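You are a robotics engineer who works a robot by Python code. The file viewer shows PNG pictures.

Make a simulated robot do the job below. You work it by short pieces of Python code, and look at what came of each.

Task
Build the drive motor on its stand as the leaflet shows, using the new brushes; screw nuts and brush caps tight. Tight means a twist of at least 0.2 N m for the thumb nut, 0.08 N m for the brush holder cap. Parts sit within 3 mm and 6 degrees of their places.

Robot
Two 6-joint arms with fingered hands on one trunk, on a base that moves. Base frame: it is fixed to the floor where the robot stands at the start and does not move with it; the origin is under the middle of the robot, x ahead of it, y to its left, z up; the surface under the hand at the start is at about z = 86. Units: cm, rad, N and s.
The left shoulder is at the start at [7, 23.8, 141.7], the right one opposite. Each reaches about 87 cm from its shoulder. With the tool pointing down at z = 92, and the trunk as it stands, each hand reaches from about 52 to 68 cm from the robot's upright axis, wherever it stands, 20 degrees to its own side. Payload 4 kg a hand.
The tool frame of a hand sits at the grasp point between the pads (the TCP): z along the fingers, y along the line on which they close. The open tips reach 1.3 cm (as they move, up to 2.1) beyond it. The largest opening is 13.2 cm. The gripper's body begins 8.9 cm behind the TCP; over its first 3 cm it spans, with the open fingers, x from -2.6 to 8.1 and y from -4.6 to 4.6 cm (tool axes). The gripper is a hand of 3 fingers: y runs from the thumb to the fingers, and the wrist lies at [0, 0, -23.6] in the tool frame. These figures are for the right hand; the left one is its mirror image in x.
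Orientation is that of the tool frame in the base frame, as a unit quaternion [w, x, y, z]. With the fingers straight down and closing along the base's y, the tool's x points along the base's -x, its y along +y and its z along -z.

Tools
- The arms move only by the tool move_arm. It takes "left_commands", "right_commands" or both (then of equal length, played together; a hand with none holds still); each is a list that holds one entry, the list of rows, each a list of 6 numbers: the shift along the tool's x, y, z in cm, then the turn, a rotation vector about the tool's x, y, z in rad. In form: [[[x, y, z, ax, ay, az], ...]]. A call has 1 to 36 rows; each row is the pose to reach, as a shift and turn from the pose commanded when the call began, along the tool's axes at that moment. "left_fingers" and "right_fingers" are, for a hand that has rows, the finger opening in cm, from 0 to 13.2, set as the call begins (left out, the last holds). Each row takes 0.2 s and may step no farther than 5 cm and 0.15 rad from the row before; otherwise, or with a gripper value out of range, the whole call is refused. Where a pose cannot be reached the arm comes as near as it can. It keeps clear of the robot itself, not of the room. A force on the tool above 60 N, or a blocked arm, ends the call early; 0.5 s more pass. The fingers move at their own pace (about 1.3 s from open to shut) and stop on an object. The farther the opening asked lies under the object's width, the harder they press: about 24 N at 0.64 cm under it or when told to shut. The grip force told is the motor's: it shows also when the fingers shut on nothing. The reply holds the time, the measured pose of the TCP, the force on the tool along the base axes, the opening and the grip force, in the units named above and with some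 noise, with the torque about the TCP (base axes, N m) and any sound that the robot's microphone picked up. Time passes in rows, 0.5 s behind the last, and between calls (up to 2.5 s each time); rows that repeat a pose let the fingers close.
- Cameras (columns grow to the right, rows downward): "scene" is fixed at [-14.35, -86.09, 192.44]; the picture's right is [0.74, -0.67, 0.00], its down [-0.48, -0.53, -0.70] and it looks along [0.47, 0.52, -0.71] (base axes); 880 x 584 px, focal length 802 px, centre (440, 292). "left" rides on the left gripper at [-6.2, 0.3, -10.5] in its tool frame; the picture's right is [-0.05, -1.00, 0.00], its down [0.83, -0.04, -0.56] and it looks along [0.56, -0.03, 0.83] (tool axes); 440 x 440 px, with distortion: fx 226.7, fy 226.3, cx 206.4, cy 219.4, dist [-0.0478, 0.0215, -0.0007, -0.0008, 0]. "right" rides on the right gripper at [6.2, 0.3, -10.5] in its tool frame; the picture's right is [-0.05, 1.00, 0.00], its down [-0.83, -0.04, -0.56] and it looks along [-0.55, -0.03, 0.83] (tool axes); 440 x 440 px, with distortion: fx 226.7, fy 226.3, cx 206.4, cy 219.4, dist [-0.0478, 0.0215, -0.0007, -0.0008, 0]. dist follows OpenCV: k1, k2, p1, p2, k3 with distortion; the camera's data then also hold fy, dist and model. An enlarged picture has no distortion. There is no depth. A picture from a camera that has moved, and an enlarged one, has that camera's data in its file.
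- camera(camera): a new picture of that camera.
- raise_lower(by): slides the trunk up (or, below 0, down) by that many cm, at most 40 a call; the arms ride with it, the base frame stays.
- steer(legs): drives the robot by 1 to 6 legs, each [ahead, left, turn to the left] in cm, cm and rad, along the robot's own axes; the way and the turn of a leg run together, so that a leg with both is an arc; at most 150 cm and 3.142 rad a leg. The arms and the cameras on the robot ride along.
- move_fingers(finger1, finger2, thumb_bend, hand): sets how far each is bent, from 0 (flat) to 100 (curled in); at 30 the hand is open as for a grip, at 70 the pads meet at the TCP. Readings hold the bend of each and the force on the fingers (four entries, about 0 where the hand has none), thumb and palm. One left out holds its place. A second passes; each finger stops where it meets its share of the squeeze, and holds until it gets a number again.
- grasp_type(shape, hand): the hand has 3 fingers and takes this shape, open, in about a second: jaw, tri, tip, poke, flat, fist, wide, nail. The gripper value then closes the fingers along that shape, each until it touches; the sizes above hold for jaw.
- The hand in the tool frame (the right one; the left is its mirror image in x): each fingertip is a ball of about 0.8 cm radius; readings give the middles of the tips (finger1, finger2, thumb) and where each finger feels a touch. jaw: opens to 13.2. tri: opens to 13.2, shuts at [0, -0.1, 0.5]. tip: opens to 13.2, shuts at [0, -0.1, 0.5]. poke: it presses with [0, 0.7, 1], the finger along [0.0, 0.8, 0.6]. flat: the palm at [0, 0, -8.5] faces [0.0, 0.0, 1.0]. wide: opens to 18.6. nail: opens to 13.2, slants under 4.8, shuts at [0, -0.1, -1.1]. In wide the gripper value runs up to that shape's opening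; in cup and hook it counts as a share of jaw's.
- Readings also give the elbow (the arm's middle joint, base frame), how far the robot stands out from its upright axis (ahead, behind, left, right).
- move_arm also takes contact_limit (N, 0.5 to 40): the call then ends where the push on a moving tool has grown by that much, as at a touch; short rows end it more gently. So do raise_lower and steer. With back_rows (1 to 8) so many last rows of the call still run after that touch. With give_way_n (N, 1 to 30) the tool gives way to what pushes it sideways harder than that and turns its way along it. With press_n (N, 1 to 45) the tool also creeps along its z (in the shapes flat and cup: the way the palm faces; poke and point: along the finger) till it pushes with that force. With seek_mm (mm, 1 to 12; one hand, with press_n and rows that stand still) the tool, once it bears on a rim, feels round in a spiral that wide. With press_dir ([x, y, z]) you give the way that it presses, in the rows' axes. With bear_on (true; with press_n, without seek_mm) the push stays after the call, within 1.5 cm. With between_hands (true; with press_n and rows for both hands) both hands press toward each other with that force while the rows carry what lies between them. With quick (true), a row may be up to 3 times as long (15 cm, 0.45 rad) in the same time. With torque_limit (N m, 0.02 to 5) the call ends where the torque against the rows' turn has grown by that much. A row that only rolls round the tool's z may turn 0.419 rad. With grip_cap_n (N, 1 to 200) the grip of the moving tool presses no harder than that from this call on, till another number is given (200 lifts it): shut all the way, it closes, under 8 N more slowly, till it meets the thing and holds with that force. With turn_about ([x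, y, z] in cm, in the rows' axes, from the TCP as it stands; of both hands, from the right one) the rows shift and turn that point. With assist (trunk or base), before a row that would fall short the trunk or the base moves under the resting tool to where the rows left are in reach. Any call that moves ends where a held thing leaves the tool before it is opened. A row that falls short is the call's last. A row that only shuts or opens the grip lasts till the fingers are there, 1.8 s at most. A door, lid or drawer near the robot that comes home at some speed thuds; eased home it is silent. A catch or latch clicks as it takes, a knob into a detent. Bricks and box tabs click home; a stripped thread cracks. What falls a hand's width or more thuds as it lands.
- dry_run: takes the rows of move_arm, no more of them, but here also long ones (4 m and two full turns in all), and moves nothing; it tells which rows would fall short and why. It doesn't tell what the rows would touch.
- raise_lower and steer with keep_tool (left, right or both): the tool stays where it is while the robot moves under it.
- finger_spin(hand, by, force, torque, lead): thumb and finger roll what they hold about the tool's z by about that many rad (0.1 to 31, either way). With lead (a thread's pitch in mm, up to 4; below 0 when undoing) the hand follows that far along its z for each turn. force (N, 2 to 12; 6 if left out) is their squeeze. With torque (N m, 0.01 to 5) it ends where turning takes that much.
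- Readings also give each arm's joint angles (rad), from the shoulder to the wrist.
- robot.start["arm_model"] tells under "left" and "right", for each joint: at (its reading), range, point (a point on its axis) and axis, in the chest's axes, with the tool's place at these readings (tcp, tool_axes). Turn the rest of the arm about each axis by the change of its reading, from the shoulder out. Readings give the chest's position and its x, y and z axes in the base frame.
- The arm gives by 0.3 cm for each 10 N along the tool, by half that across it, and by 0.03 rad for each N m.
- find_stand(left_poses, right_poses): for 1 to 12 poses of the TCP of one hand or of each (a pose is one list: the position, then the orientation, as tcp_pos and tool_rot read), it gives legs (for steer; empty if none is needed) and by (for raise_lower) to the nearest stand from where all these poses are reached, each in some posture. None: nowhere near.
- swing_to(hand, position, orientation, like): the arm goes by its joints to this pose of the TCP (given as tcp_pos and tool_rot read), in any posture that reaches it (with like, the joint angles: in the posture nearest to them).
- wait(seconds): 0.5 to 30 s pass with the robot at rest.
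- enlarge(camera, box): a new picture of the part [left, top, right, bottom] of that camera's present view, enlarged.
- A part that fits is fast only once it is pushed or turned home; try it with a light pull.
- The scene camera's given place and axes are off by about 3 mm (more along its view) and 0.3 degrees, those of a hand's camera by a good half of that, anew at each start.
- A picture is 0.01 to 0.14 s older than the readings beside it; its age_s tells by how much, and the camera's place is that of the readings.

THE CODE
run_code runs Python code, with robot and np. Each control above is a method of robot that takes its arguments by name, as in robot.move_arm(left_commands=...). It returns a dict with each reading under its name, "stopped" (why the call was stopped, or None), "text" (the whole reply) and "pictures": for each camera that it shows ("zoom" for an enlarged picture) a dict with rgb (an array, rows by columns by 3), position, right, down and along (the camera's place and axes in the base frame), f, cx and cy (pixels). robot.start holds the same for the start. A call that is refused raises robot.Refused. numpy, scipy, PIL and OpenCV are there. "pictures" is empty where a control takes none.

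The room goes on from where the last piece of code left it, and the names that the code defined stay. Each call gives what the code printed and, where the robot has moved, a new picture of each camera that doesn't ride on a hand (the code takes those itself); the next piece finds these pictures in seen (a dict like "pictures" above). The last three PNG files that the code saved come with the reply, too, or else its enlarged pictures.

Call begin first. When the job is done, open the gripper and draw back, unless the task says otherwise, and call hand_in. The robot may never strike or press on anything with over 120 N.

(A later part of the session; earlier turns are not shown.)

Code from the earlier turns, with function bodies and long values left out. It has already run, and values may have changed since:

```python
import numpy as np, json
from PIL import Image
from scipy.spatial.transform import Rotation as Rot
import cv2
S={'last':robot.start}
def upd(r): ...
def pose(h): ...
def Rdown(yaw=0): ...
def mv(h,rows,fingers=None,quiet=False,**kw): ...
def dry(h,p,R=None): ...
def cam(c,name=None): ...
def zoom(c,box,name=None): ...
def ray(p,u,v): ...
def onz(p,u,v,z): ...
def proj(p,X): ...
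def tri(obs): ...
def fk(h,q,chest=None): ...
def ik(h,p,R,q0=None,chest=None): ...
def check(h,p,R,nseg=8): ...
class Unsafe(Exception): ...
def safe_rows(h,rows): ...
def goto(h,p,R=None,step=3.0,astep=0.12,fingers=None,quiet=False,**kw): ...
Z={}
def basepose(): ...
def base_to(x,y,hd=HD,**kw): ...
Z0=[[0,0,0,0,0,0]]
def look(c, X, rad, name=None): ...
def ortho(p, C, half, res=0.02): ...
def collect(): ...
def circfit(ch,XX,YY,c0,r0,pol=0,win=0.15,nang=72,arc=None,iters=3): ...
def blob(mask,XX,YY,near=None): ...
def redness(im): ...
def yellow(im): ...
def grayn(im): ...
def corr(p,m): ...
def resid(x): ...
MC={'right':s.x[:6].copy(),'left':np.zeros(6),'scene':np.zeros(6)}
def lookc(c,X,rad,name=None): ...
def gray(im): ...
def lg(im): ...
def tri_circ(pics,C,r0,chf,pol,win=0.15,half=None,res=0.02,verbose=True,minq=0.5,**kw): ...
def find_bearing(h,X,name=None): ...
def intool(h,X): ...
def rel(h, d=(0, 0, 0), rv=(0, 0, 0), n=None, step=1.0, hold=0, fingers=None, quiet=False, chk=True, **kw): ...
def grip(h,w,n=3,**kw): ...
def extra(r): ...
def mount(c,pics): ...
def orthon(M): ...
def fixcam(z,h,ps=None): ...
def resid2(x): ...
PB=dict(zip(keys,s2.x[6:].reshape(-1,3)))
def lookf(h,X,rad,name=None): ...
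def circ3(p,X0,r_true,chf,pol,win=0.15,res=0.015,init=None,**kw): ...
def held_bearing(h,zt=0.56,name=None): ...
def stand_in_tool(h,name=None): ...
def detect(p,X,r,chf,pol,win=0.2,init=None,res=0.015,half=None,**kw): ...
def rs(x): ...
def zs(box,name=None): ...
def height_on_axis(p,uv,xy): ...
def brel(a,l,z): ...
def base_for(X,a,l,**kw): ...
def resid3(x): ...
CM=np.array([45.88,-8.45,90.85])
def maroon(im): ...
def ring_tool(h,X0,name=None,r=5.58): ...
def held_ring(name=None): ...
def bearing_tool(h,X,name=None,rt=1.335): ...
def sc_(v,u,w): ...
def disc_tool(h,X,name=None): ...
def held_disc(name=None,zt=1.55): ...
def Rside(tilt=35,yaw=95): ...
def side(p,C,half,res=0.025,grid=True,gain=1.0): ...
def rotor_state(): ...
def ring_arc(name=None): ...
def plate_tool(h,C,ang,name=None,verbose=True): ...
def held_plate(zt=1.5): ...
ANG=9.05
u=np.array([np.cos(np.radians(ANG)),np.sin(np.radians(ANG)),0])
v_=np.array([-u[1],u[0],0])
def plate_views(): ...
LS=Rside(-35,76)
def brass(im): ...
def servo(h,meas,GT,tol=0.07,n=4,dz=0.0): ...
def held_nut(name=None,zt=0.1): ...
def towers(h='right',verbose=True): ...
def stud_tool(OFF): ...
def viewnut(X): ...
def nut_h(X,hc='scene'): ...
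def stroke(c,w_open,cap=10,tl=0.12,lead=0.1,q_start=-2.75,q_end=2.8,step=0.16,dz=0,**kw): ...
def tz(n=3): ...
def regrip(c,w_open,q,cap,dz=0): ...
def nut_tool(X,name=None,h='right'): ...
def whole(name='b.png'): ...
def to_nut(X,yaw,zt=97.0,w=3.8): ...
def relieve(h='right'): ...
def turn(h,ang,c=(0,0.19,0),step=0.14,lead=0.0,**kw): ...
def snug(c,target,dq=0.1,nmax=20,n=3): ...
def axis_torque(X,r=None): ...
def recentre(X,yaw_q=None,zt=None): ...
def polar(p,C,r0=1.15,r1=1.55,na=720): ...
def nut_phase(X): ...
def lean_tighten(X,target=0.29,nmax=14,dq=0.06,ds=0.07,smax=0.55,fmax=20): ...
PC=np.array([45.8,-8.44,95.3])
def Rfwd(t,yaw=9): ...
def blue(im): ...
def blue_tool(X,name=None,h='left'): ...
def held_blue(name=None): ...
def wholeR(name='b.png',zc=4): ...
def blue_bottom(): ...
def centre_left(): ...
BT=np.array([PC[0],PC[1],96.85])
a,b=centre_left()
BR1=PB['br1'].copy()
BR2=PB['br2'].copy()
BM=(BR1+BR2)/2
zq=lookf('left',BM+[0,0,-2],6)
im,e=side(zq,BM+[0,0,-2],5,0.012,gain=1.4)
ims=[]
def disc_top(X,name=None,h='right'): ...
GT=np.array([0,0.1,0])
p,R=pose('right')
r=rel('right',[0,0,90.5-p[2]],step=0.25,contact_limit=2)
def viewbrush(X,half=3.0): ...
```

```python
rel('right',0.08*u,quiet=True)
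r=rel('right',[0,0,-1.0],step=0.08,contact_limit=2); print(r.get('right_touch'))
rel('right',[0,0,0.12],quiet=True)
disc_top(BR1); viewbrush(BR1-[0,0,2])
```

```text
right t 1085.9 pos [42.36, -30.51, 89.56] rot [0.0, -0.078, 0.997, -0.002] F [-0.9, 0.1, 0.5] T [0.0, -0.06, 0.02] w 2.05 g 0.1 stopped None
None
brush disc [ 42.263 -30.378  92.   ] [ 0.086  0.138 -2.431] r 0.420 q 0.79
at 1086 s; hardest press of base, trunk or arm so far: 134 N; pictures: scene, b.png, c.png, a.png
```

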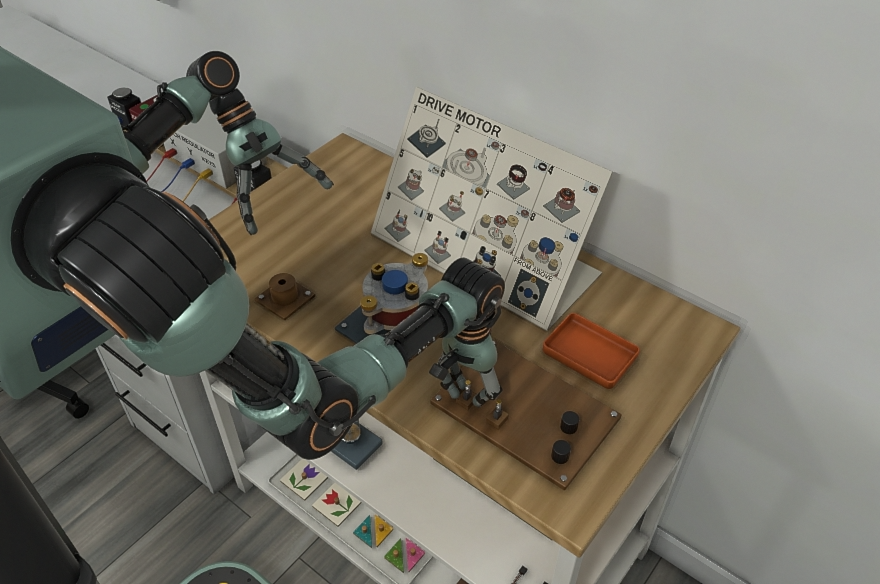

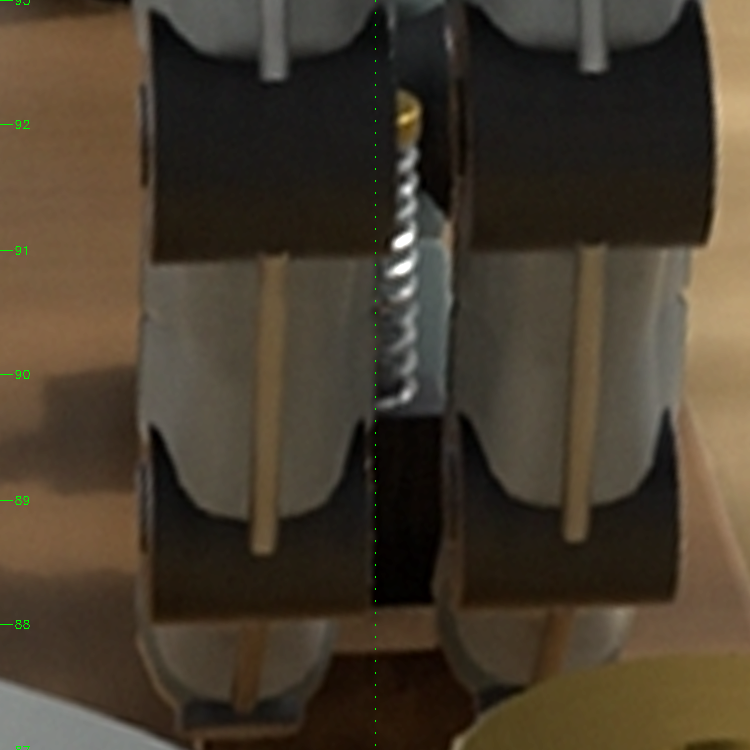

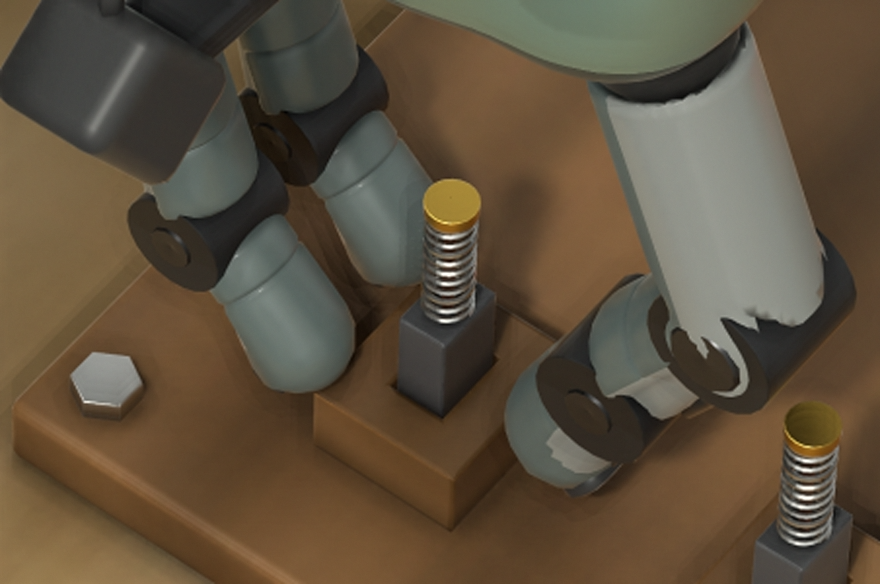

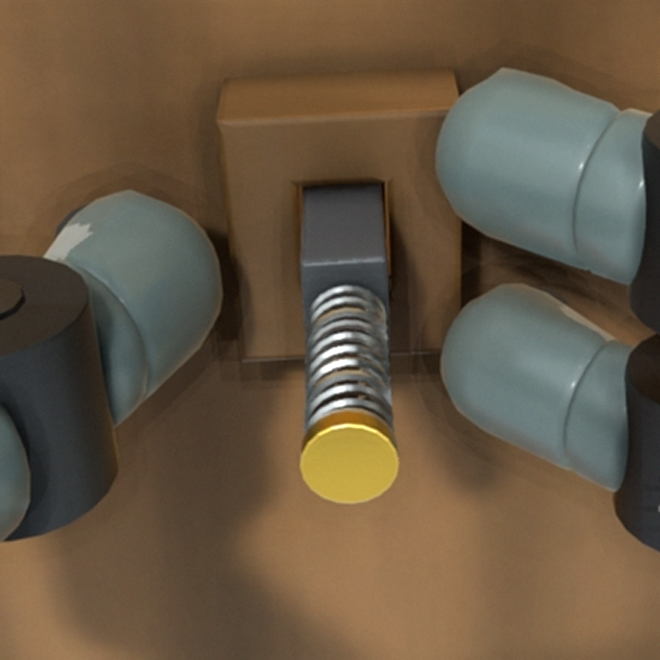

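```python
rel('right',[0,0,0.38],quiet=True)
r=grip('right',0,n=5,grip_cap_n=4); print(r.get('right_touch'))
disc_top(BR1); viewbrush(BR1-[0,0,2])
```

```text
right t 1088.7 pos [42.35, -30.46, 89.81] rot [0.0, -0.078, 0.997, -0.002] F [0.6, -0.2, 0.0] T [0.02, 0.03, 0.0] w 0.11 g 4.1 stopped None
   tips [[1.17, 0.84, 0.53], [-1.17, 1.0, 0.47], [-0.02, -0.74, 0.43]] ff [2.4, 3.3, 0.0, 0.1, 4.0, 0.0]
[[0.5, 0.73, 0.53], [-0.72, 0.61, 0.5], [-0.07, -0.04, 0.36]]
brush disc [ 42.254 -30.034  92.   ] [ 0.029  0.427 -2.192] r 0.414 q 0.89
at 1089 s; hardest press of base, trunk or arm so far: 134 N; pictures: scene, b.png, c.png, a.png
```

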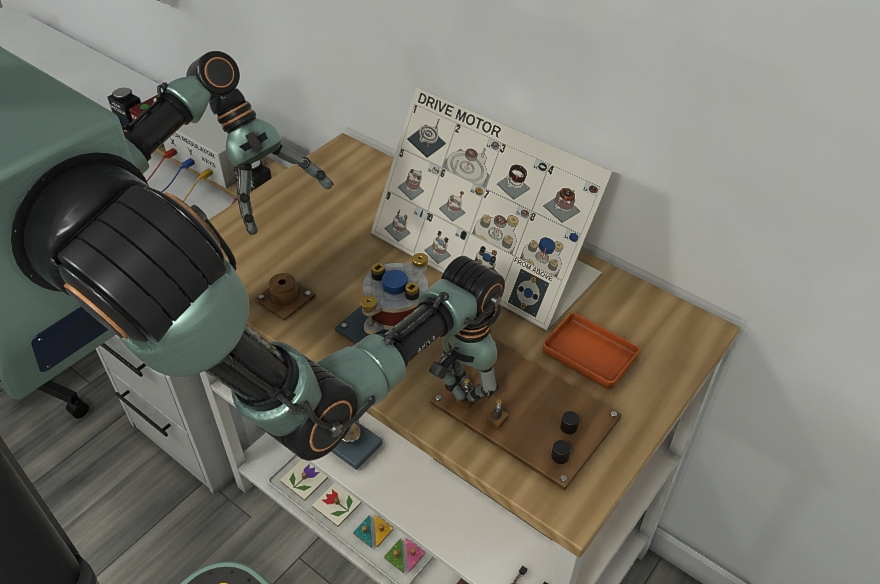

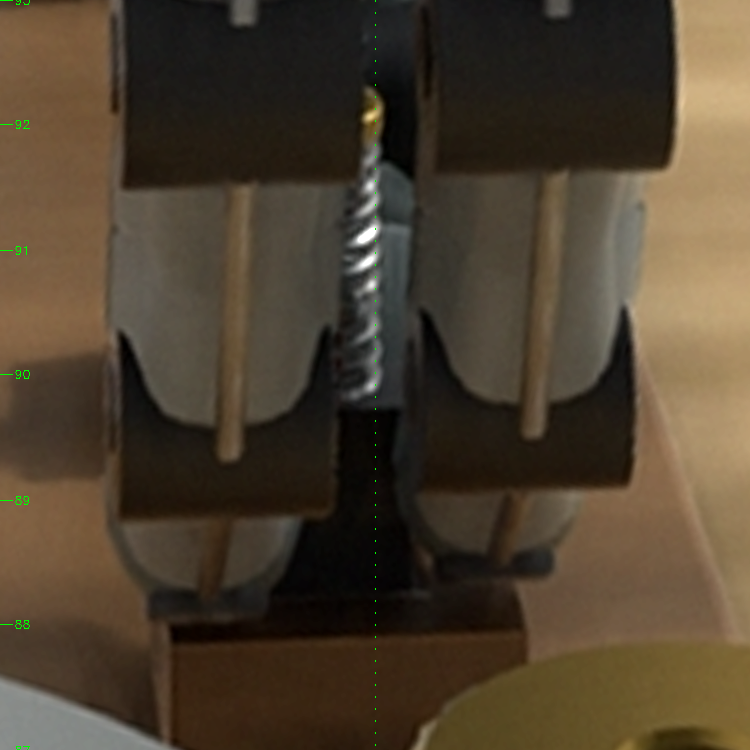

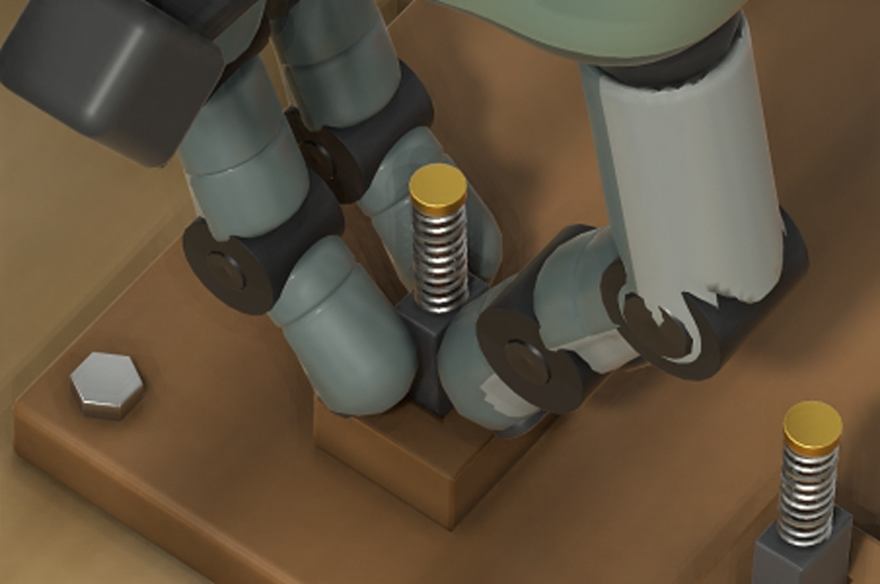

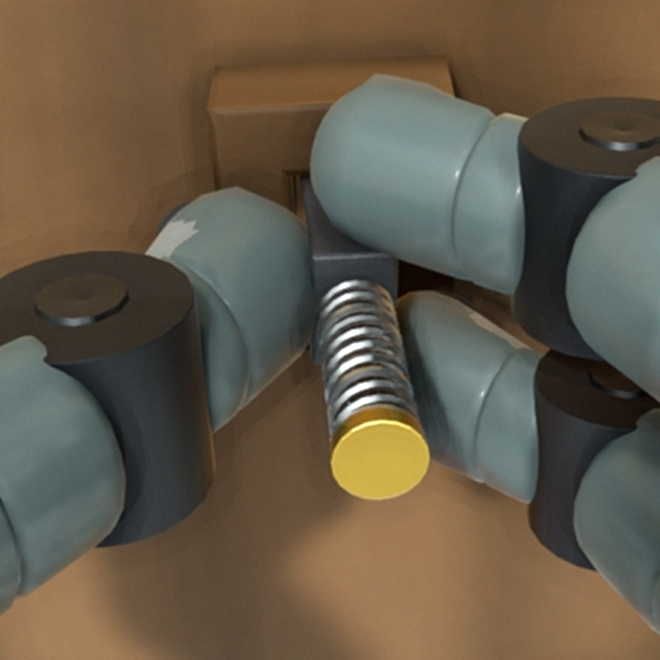

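```python
rel('right',-0.2*v_,step=0.1); disc_top(BR1)
r=rel('right',[0,0,3.0],step=0.15); print(r['right_fingertips'],r['right_finger forces'],r.get('right_touch'))
upd(robot.wait(seconds=1))
p,R=pose('right'); disc_top(p+R@np.array([0,0.35,-2.15])); z,zq=viewbrush(p-[0,0,0.5],3.2)
```

```text
right t 1089.4 pos [42.5, -30.42, 90.04] rot [0.0, -0.078, 0.997, -0.002] F [-0.9, 0.1, 0.1] T [0.0, 0.02, -0.01] w 0.07 g 3.8 stopped None
brush disc [ 42.673 -30.03   92.   ] [-0.231  0.35  -1.961] r 0.422 q 0.87
right t 1093.8 pos [42.49, -30.83, 93.16] rot [0.0, -0.078, 0.997, -0.002] F [0.2, 0.4, -0.4] T [0.04, 0.04, 0.02] w 0.02 g 4.0 stopped None
[[1.2, 0.69, 0.52], [-1.17, 0.99, 0.61], [-0.02, -0.74, 0.43]] [1.8, 4.3, 0.0, 0.0, 3.8, 0.1] [[0.52, 0.75, 0.48], [-0.68, 0.62, 0.47], [-0.09, -0.13, 0.39]]
brush disc [ 42.393 -30.407  95.289] [ 0.01   0.431 -2.15 ] r 0.415 q 0.83
at 1095 s; hardest press of base, trunk or arm so far: 134 N; pictures: scene, b.png, c.png, a.png
```

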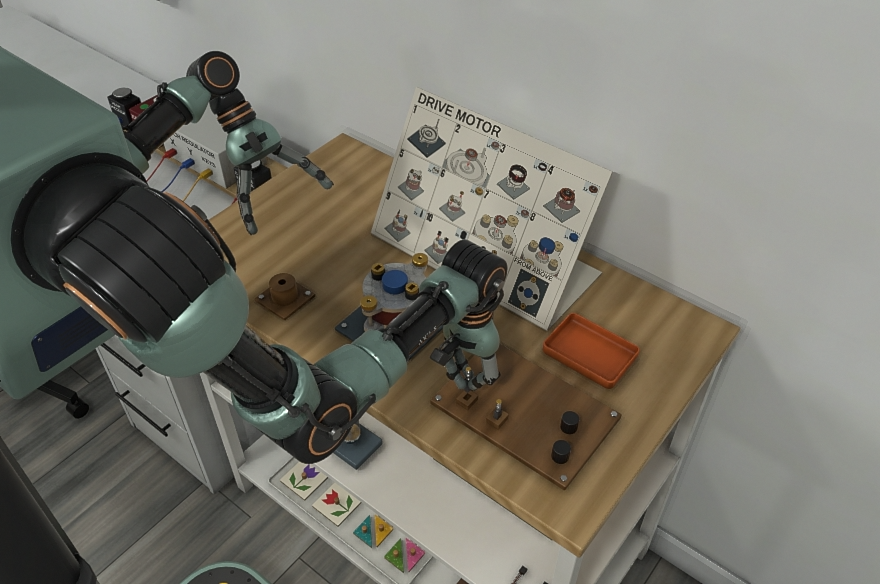

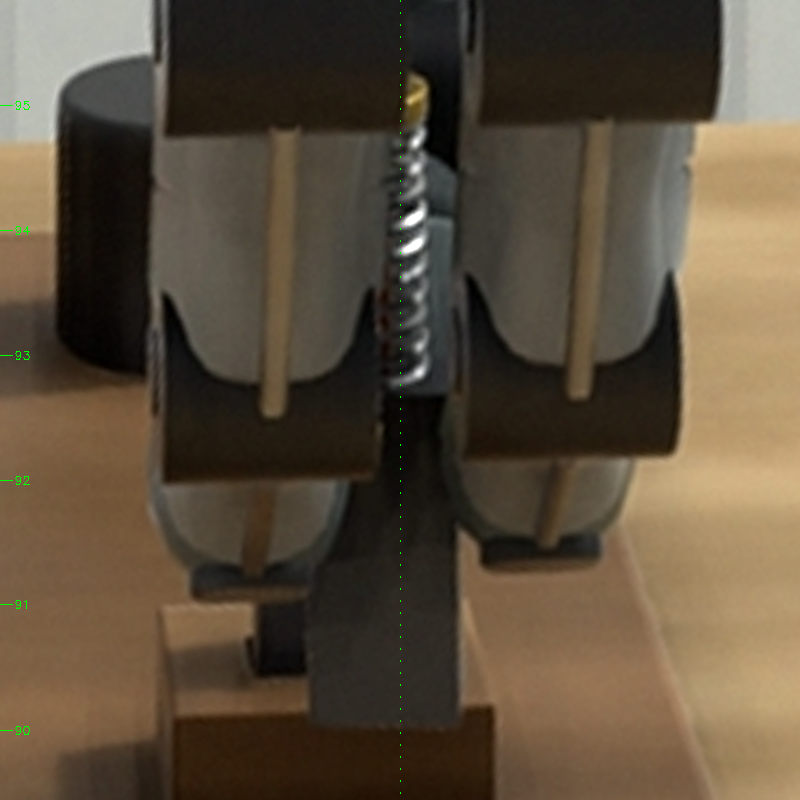

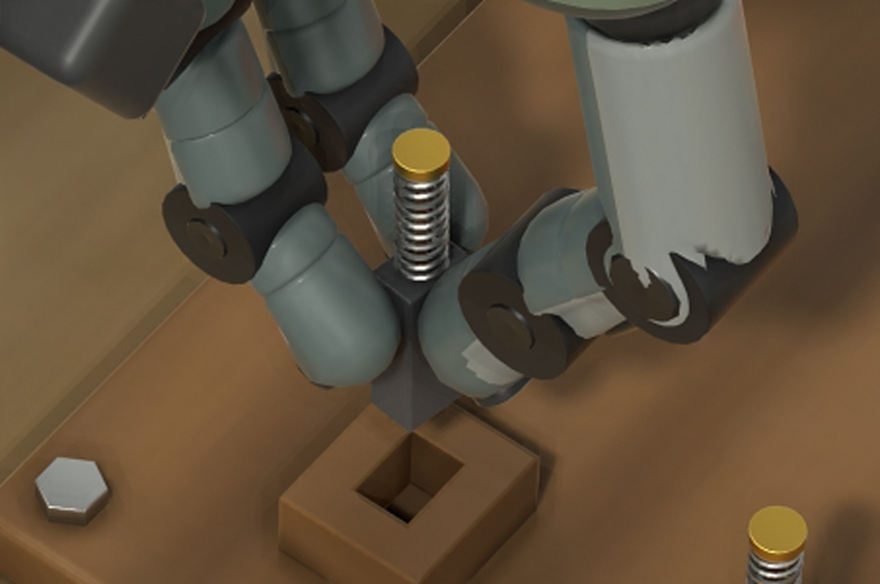

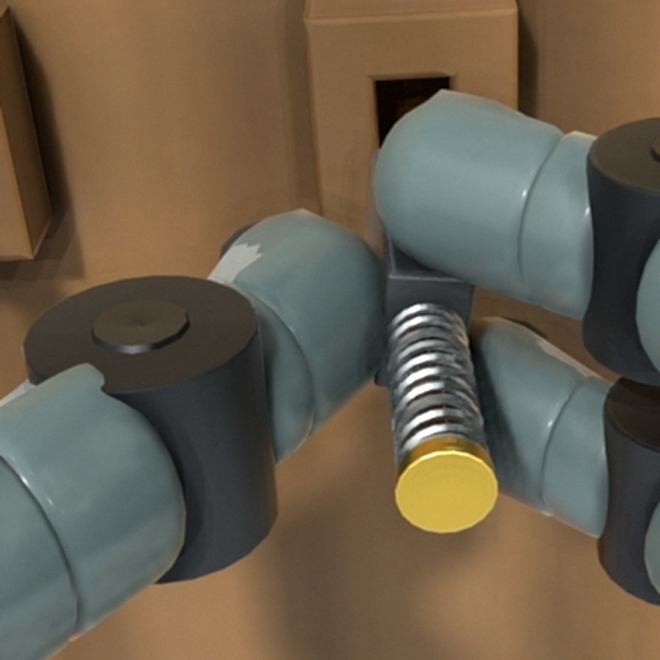

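```python
p,R=pose('right'); k=z['rgb'].shape[0]/660
for n,(uu,vv,zt) in dict(topL=(386,278,0.15),topR=(473,283,0.15),botL=(374,152,2.95)).items(): print(n,intool('right',onz(z,uu*k,vv*k,p[2]-zt)))
rel('right',[0,0,103-p[2]],step=0.8,quiet=True)
base_for(CM,52,-27)
TW1=PC+3.8*v_; TW1[2]=97.25; TW2=PC-3.8*v_; TW2[2]=97.25
goto('right',[TW2[0],TW2[1],102],Rdown(ANG-90),step=0.8,astep=0.08,quiet=True); upd(robot.wait(seconds=1))
p,R=pose('right'); print(S['last']['right_fingertips'],S['last']['right_finger forces']); disc_top(p+R@np.array([0,0.35,-2.15])); z,zq=viewbrush(p-[0,0,1.0],3.6)
```

```text
topL [0.563 0.032 0.15 ]
topR [0.478 0.782 0.147]
botL [ 0.564 -0.075  2.95 ]
base [-9.84  10.06   0.153] [-10.51, 10.3, 0.154] stopped None L [39.38, 33.45, 105.97] R [43.34, -7.37, 102.94]
[[1.2, 0.69, 0.52], [-1.17, 0.99, 0.61], [-0.02, -0.74, 0.43]] [1.9, 4.3, 0.0, 0.0, 3.7, 0.0]
brush disc [ 46.881 -12.22  104.009] [ 0.012  0.446 -2.15 ] r 0.416 q 0.81
at 1106 s; hardest press of base, trunk or arm so far: 134 N; pictures: scene, b.png, c.png, a.png
```

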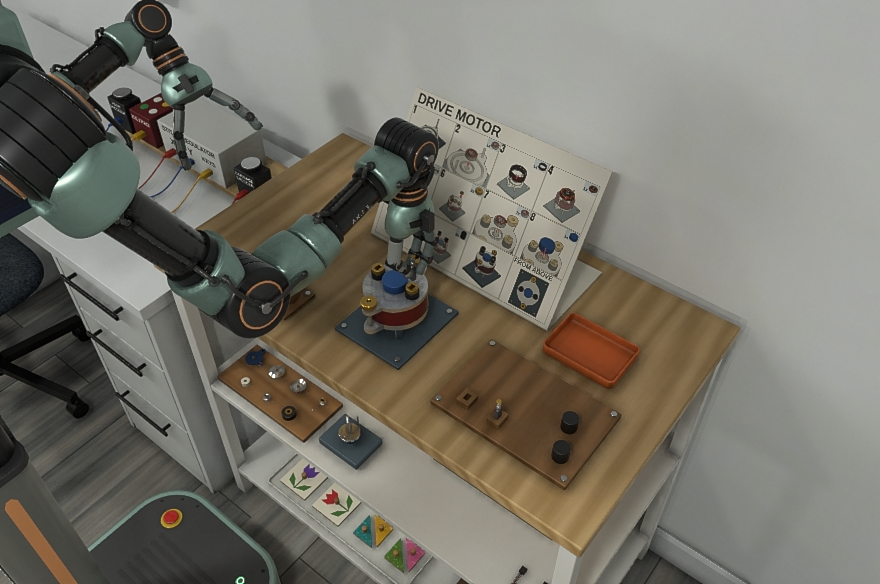

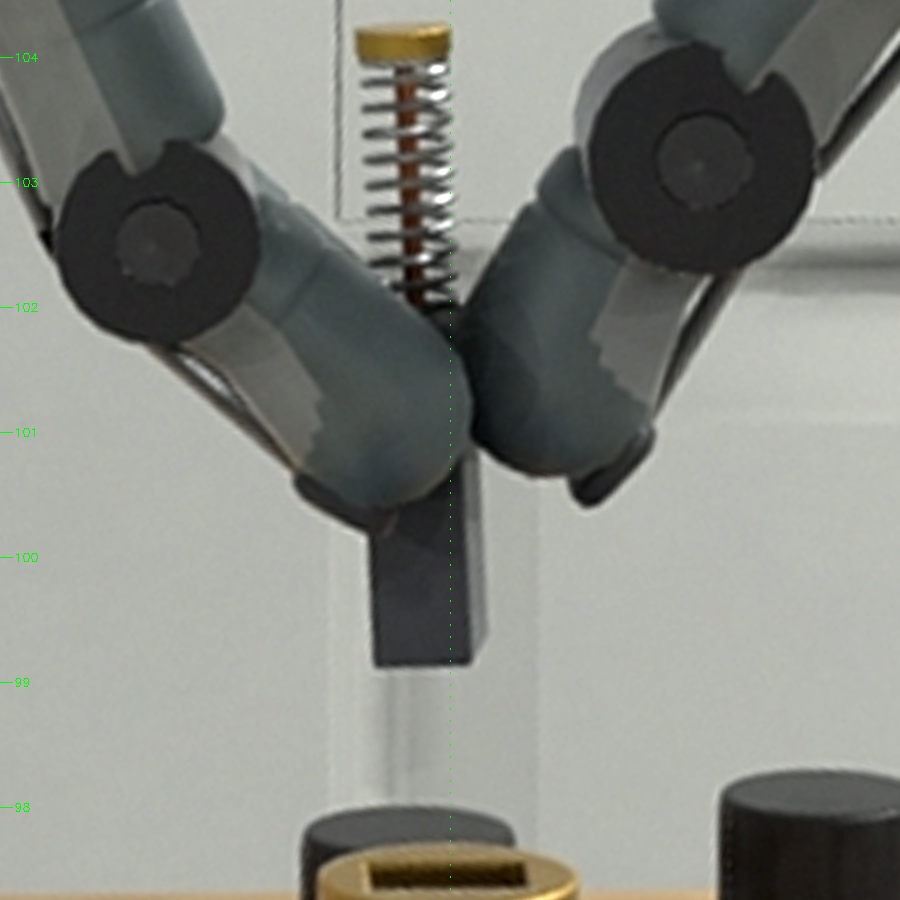

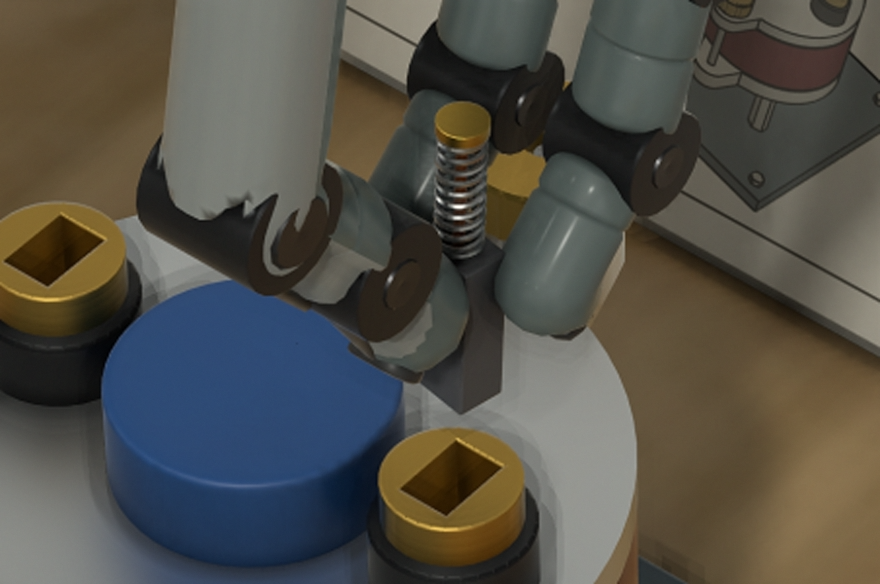

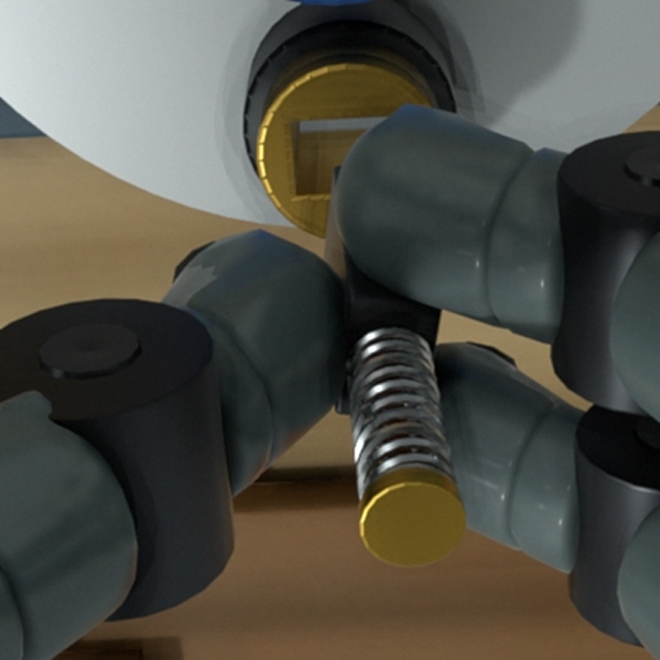

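```python
X=p-[0,0,1.0]; uv=proj(corr(Z['full'],MC['scene']),X); zsn=zs([uv[0]-25,uv[1]-25,uv[0]+25,uv[1]+25])
zb_=p[2]-2.95
c0,c1,c2=[onz(zsn,*q,zb_) for q in ((462,413),(502,391),(423,375))]
print(c0,c1,c2,np.linalg.norm(c1-c0),np.linalg.norm(c2-c0),np.degrees(np.arctan2(*(c1-c0)[[1,0]])),np.degrees(np.arctan2(*(c2-c0)[[1,0]])))
s0,s1,s2=[onz(zsn,*q,97.25) for q in ((446,516),(503,467),(401,488))]
print('slot',np.linalg.norm(s1-s0),np.linalg.norm(s2-s0),np.degrees(np.arctan2(*(s1-s0)[[1,0]])),np.degrees(np.arctan2(*(s2-s0)[[1,0]])))
d=zq['position']-p; print('left cam azimuth',np.degrees(np.arctan2(d[1],d[0])),'tool x',np.degrees(np.arctan2(R[1,0],R[0,0])))
zz=lookf('right',p+R@np.array([0,0.35,0.15]),1.5); im=ortho(zz,p+R@np.array([0,0.35,0.1]),1.2,0.004)[0]; Image.fromarray(np.clip(im*3.0,0,255).astype(np.uint8)).save('a.png')
```

```text
[ 46.347 -12.649  98.91 ] [ 47.06  -12.693  98.91 ] [ 46.438 -11.693  98.91 ] 0.7150284391988696 0.9603431563815263 -3.5297567270197323 84.52585357091533
slot 1.270867069808514 0.8672164893321146 9.162937731752761 97.26223157566888
left cam azimuth 96.66434944277282 tool x 98.92190184767294
at 1106 s; hardest press of base, trunk or arm so far: 134 N; pictures: a.png
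```

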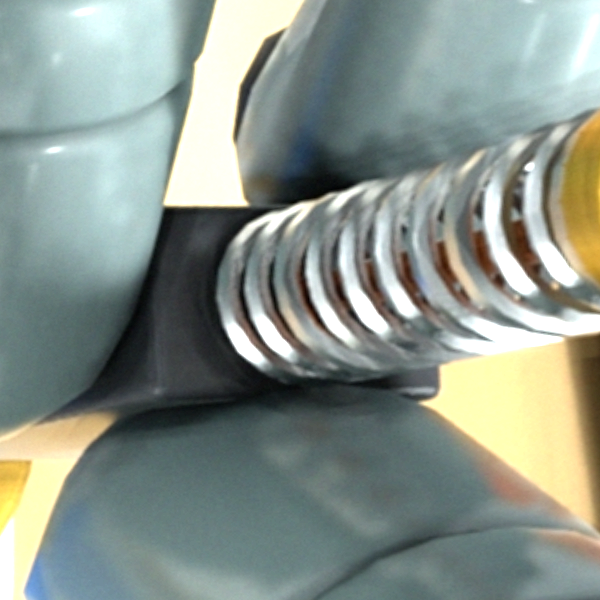

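```python
RB=Rdown(ANG+8.7)@Rot.from_rotvec([-0.044,0,0]).as_matrix(); BB=np.array([-0.02,0.22,2.9])
goto('right',TW2+[0,0,1.5]-RB@BB,RB,step=0.8,astep=0.08,quiet=True)
goto('right',TW2+[0,0,0.45]-RB@BB,RB,step=0.3); upd(robot.wait(seconds=1))
p,R=pose('right'); disc_top(p+R@np.array([0,0.35,-2.15])); z,zq=viewbrush(TW2+[0,0,1.2],2.4)
```

```text
right t 1111.7 pos [46.34, -12.44, 100.58] rot [-0.005, -0.151, 0.988, 0.023] F [0.6, 0.6, -0.1] T [-0.01, 0.02, 0.03] w 0.02 g 4.0 stopped None
brush disc [ 47.044 -11.007 102.733] [-1.101  1.231 -2.112] r 0.357 q 0.73
at 1113 s; hardest press of base, trunk or arm so far: 134 N; pictures: scene, b.png, c.png, a.png
```

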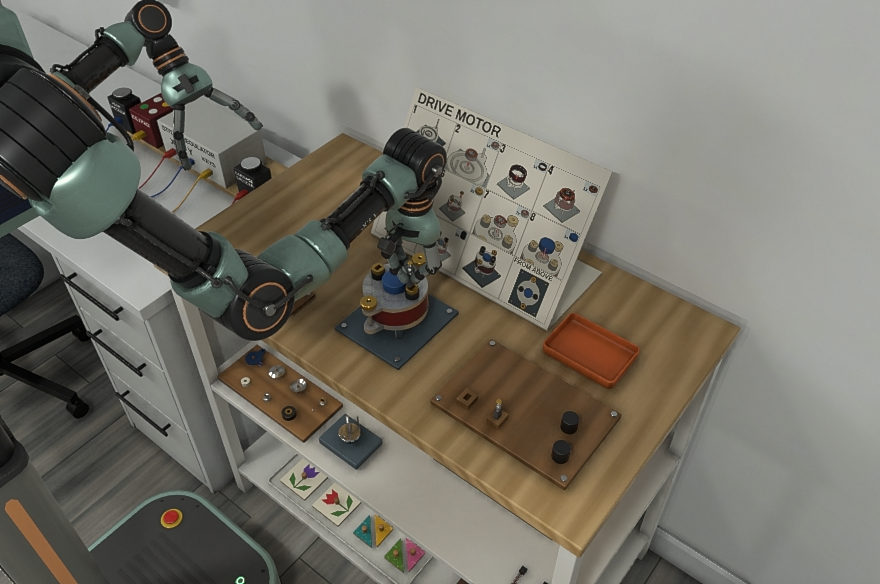

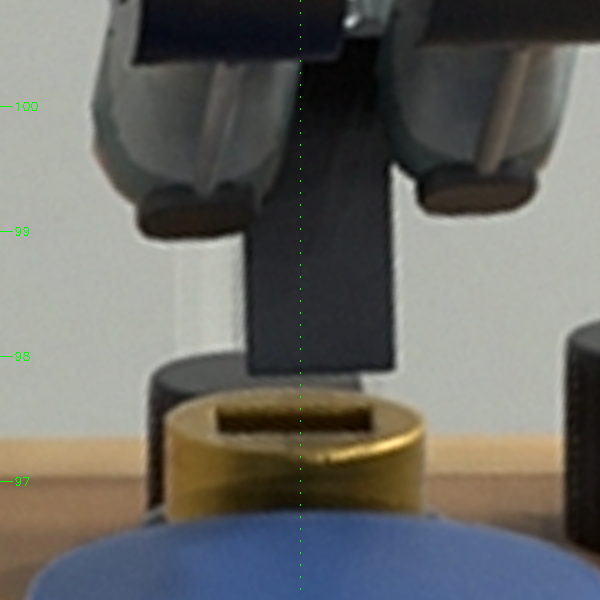

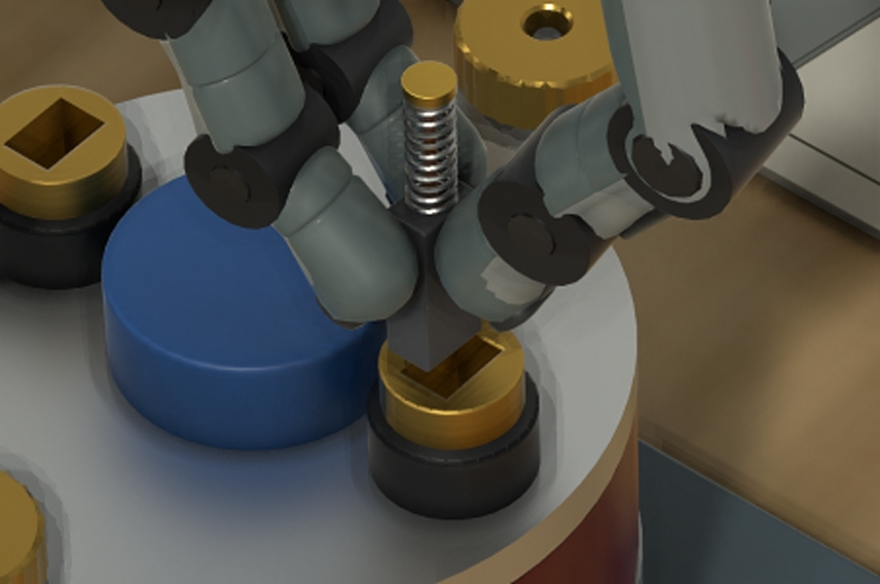

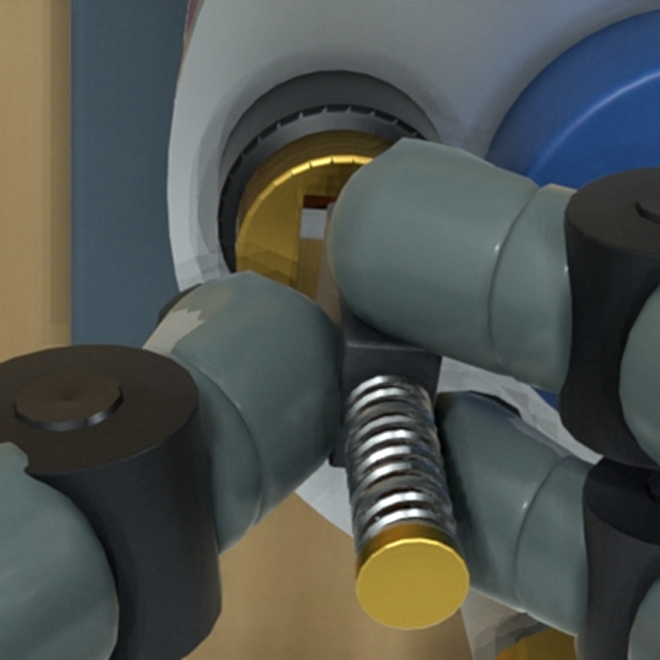

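```python
X=TW2+[0,0,1.2]; uv=proj(corr(Z['full'],MC['scene']),X); zsn=zs([uv[0]-25,uv[1]-25,uv[0]+25,uv[1]+25])
for zb_ in (97.7,97.75,97.8):
    c0,c1,c2=[onz(zsn,*q,zb_) for q in ((428,371),(482,326),(388,345))]
    s0,s1,s2=[onz(zsn,*q,97.25) for q in ((447,399),(504,350),(402,371))]
    print(zb_,'corner du,dv',(c0-s0)@u,(c0-s0)@v_,'size',np.linalg.norm(c1-c0),np.linalg.norm(c2-c0),'ang',np.degrees(np.arctan2(*(c1-c0)[[1,0]])),np.degrees(np.arctan2(*(c2-c0)[[1,0]])))
k=z['rgb'].shape[0]/660
a=onz(z,302*k,240*k,97.25); b=onz(z,322*k,250*k,97.75); print('hand cam dv',(b-a)@v_)
```

```text
97.7 corner du,dv -0.07466409490561808 0.2777529114625599 size 1.1808267459805961 0.7860843003967277 ang 8.398271620766558 95.9985526516663
97.75 corner du,dv -0.11194775438033788 0.2445325180183489 size 1.1802028125700716 0.7856689437322676 ang 8.398271620766558 95.99855265166518
97.8 corner du,dv -0.1492314138550414 0.21131212457414966 size 1.1795788791595334 0.7852535870678099 ang 8.398271620766659 95.9985526516656
hand cam dv 0.16199231978139764
at 1113 s; hardest press of base, trunk or arm so far: 134 N; pictures: 2453_zoom.png
```

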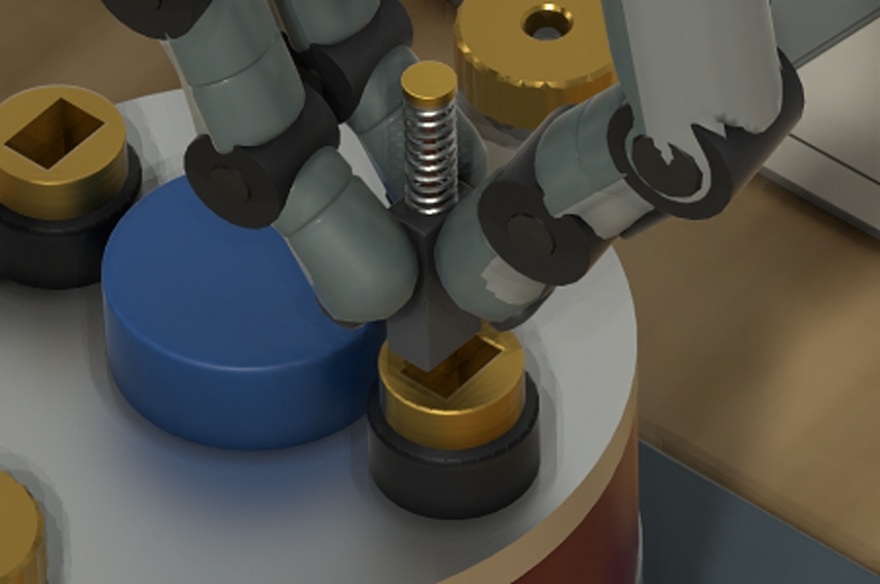

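```python
rel('right',0.2*u-0.14*v_+[0,0,-0.28],step=0.2); upd(robot.wait(seconds=1))
z,zq=viewbrush(TW2+[0,0,1.2],2.4)
```

```text
right t 1113.4 pos [46.58, -12.62, 100.17] rot [-0.004, -0.151, 0.988, 0.022] F [1.0, -0.2, -0.7] T [0.0, 0.0, 0.01] w 0.02 g 4.1 stopped None
at 1114 s; hardest press of base, trunk or arm so far: 134 N; pictures: scene, b.png, c.png, a.png
```

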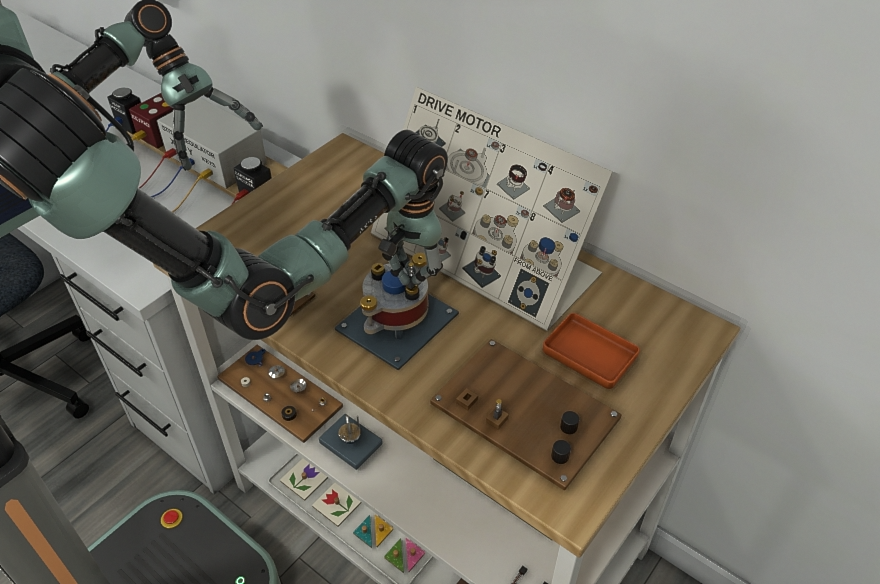

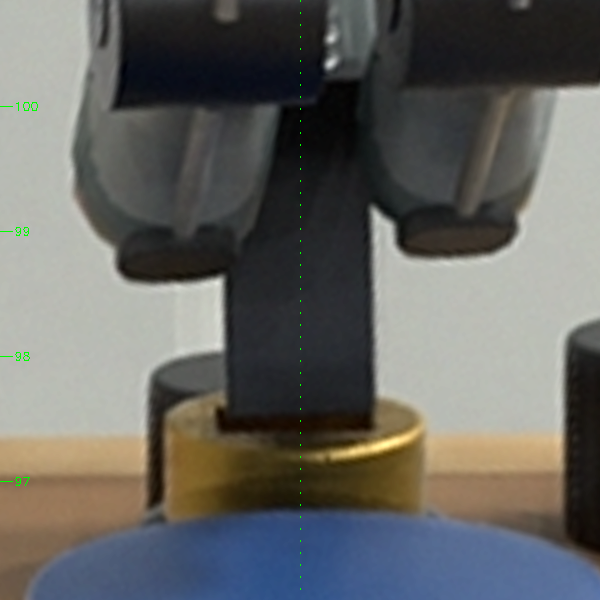

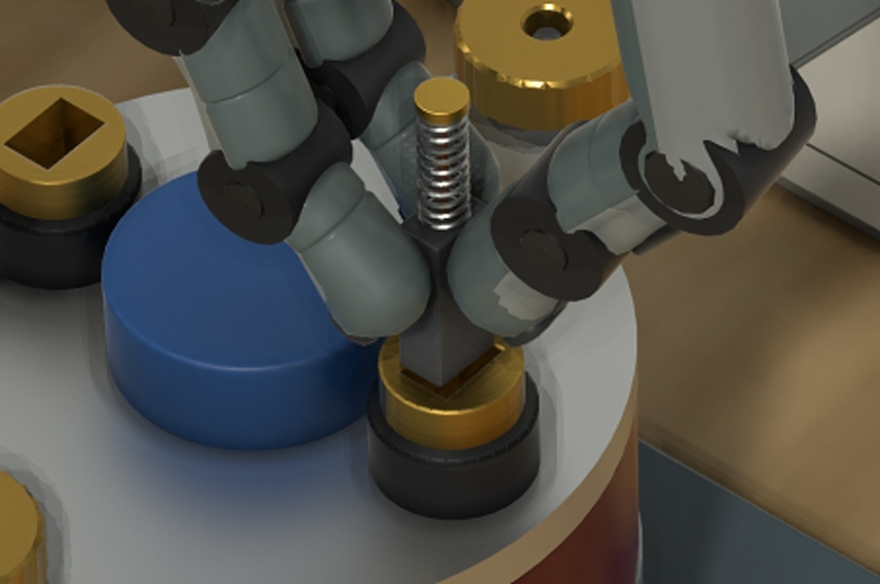

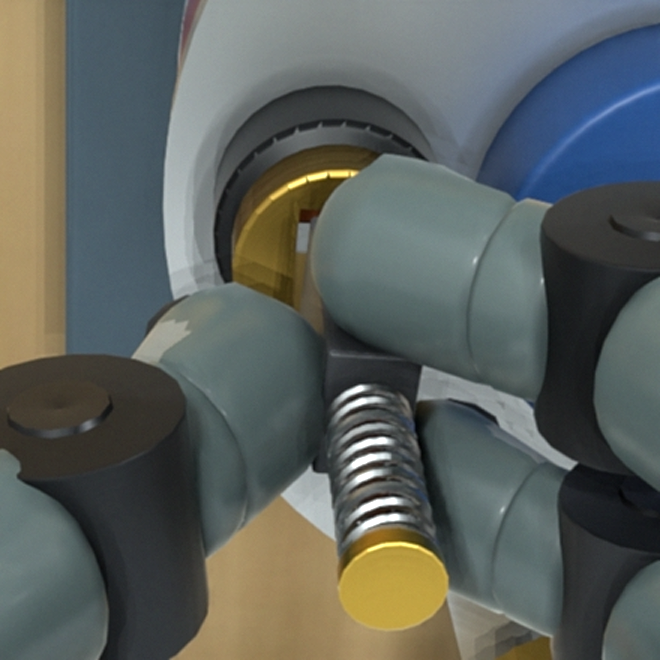

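```python
rel('right',0.045*u-0.045*v_,quiet=True)
r=rel('right',[0,0,-1.25],step=0.06,contact_limit=1.8); print(r['right_fingertips'],r.get('right_touch'))
z,zq=viewbrush(TW2+[0,0,1.2],2.4)
```

```text
right t 1119.3 pos [46.57, -12.54, 98.88] rot [-0.006, -0.151, 0.988, 0.023] F [-1.4, -0.1, -0.6] T [-0.01, 0.0, 0.02] w 0.01 g 3.6 stopped None
[[1.2, 0.69, 0.52], [-1.17, 0.99, 0.61], [-0.02, -0.74, 0.43]] [[0.51, 0.59, 0.51], [-0.71, 0.59, 0.57], [-0.11, -0.15, 0.45]]
at 1119 s; hardest press of base, trunk or arm so far: 134 N; pictures: scene, b.png, c.png, a.png
```

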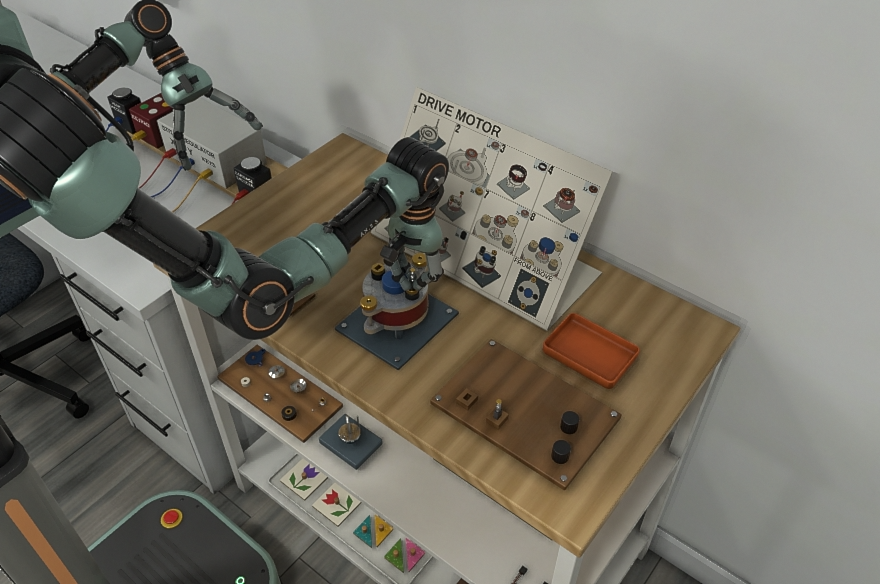

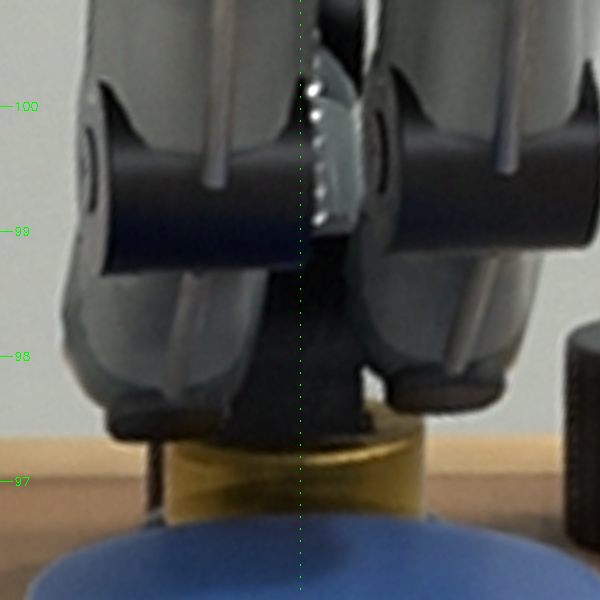

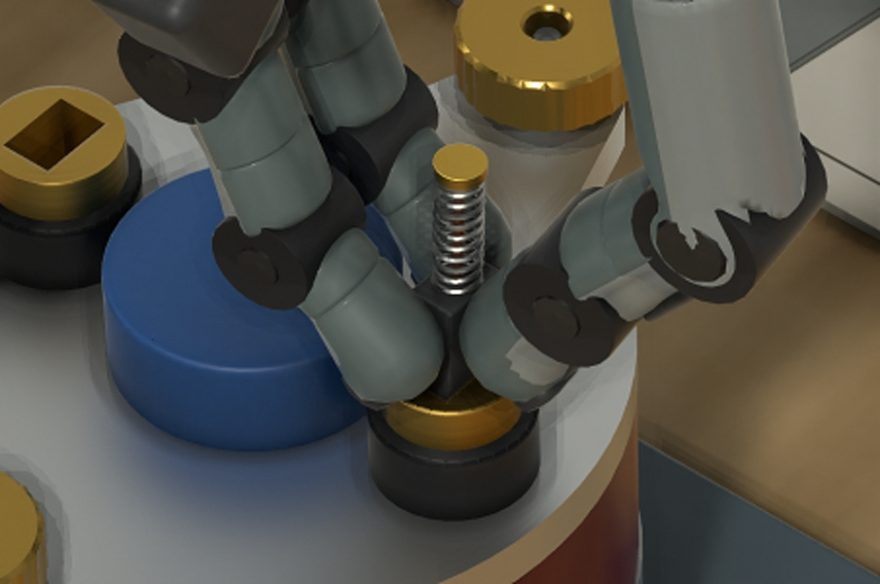

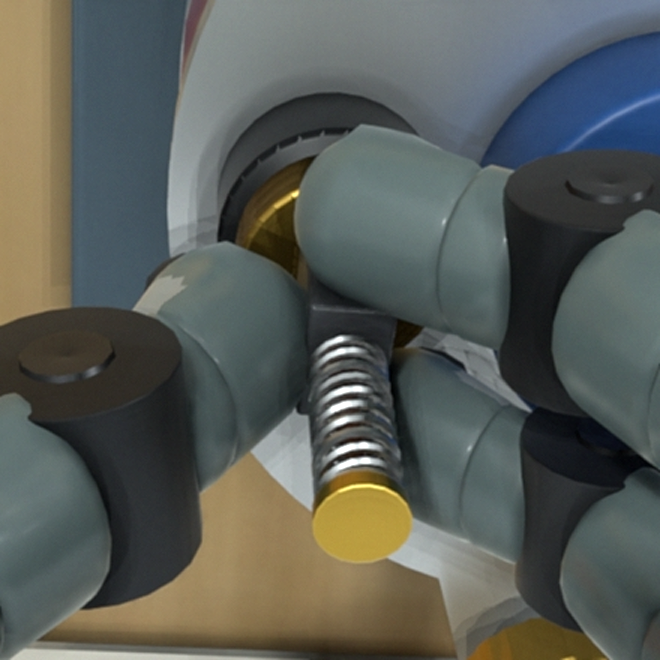

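```python
print(pose('right'))
```

```text
(array([ 46.57, -12.54,  98.88]), array([[-0.954, -0.298, -0.019],
       [-0.299,  0.953,  0.044],
       [ 0.005,  0.047, -0.999]]))
at 1119 s; hardest press of base, trunk or arm so far: 134 N; pictures: none, as the robot has not moved
```

```python
r=grip('right',2.2,4)
z,zq=viewbrush(TW2+[0,0,0.8],3.0)
```

```text
right t 1121.1 pos [46.61, -12.58, 98.9] rot [-0.005, -0.151, 0.988, 0.022] F [0.1, -1.1, 0.1] T [0.0, 0.01, -0.04] w 2.14 g 0.0 stopped None
   tips [[1.18, 1.92, 0.51], [-1.17, 1.86, 0.59], [-0.04, -2.02, 0.39]] ff [0.1, 0.0, 0.0, 0.0, 0.0, 0.1]
at 1121 s; hardest press of base, trunk or arm so far: 134 N; pictures: scene, b.png, c.png, a.png
```

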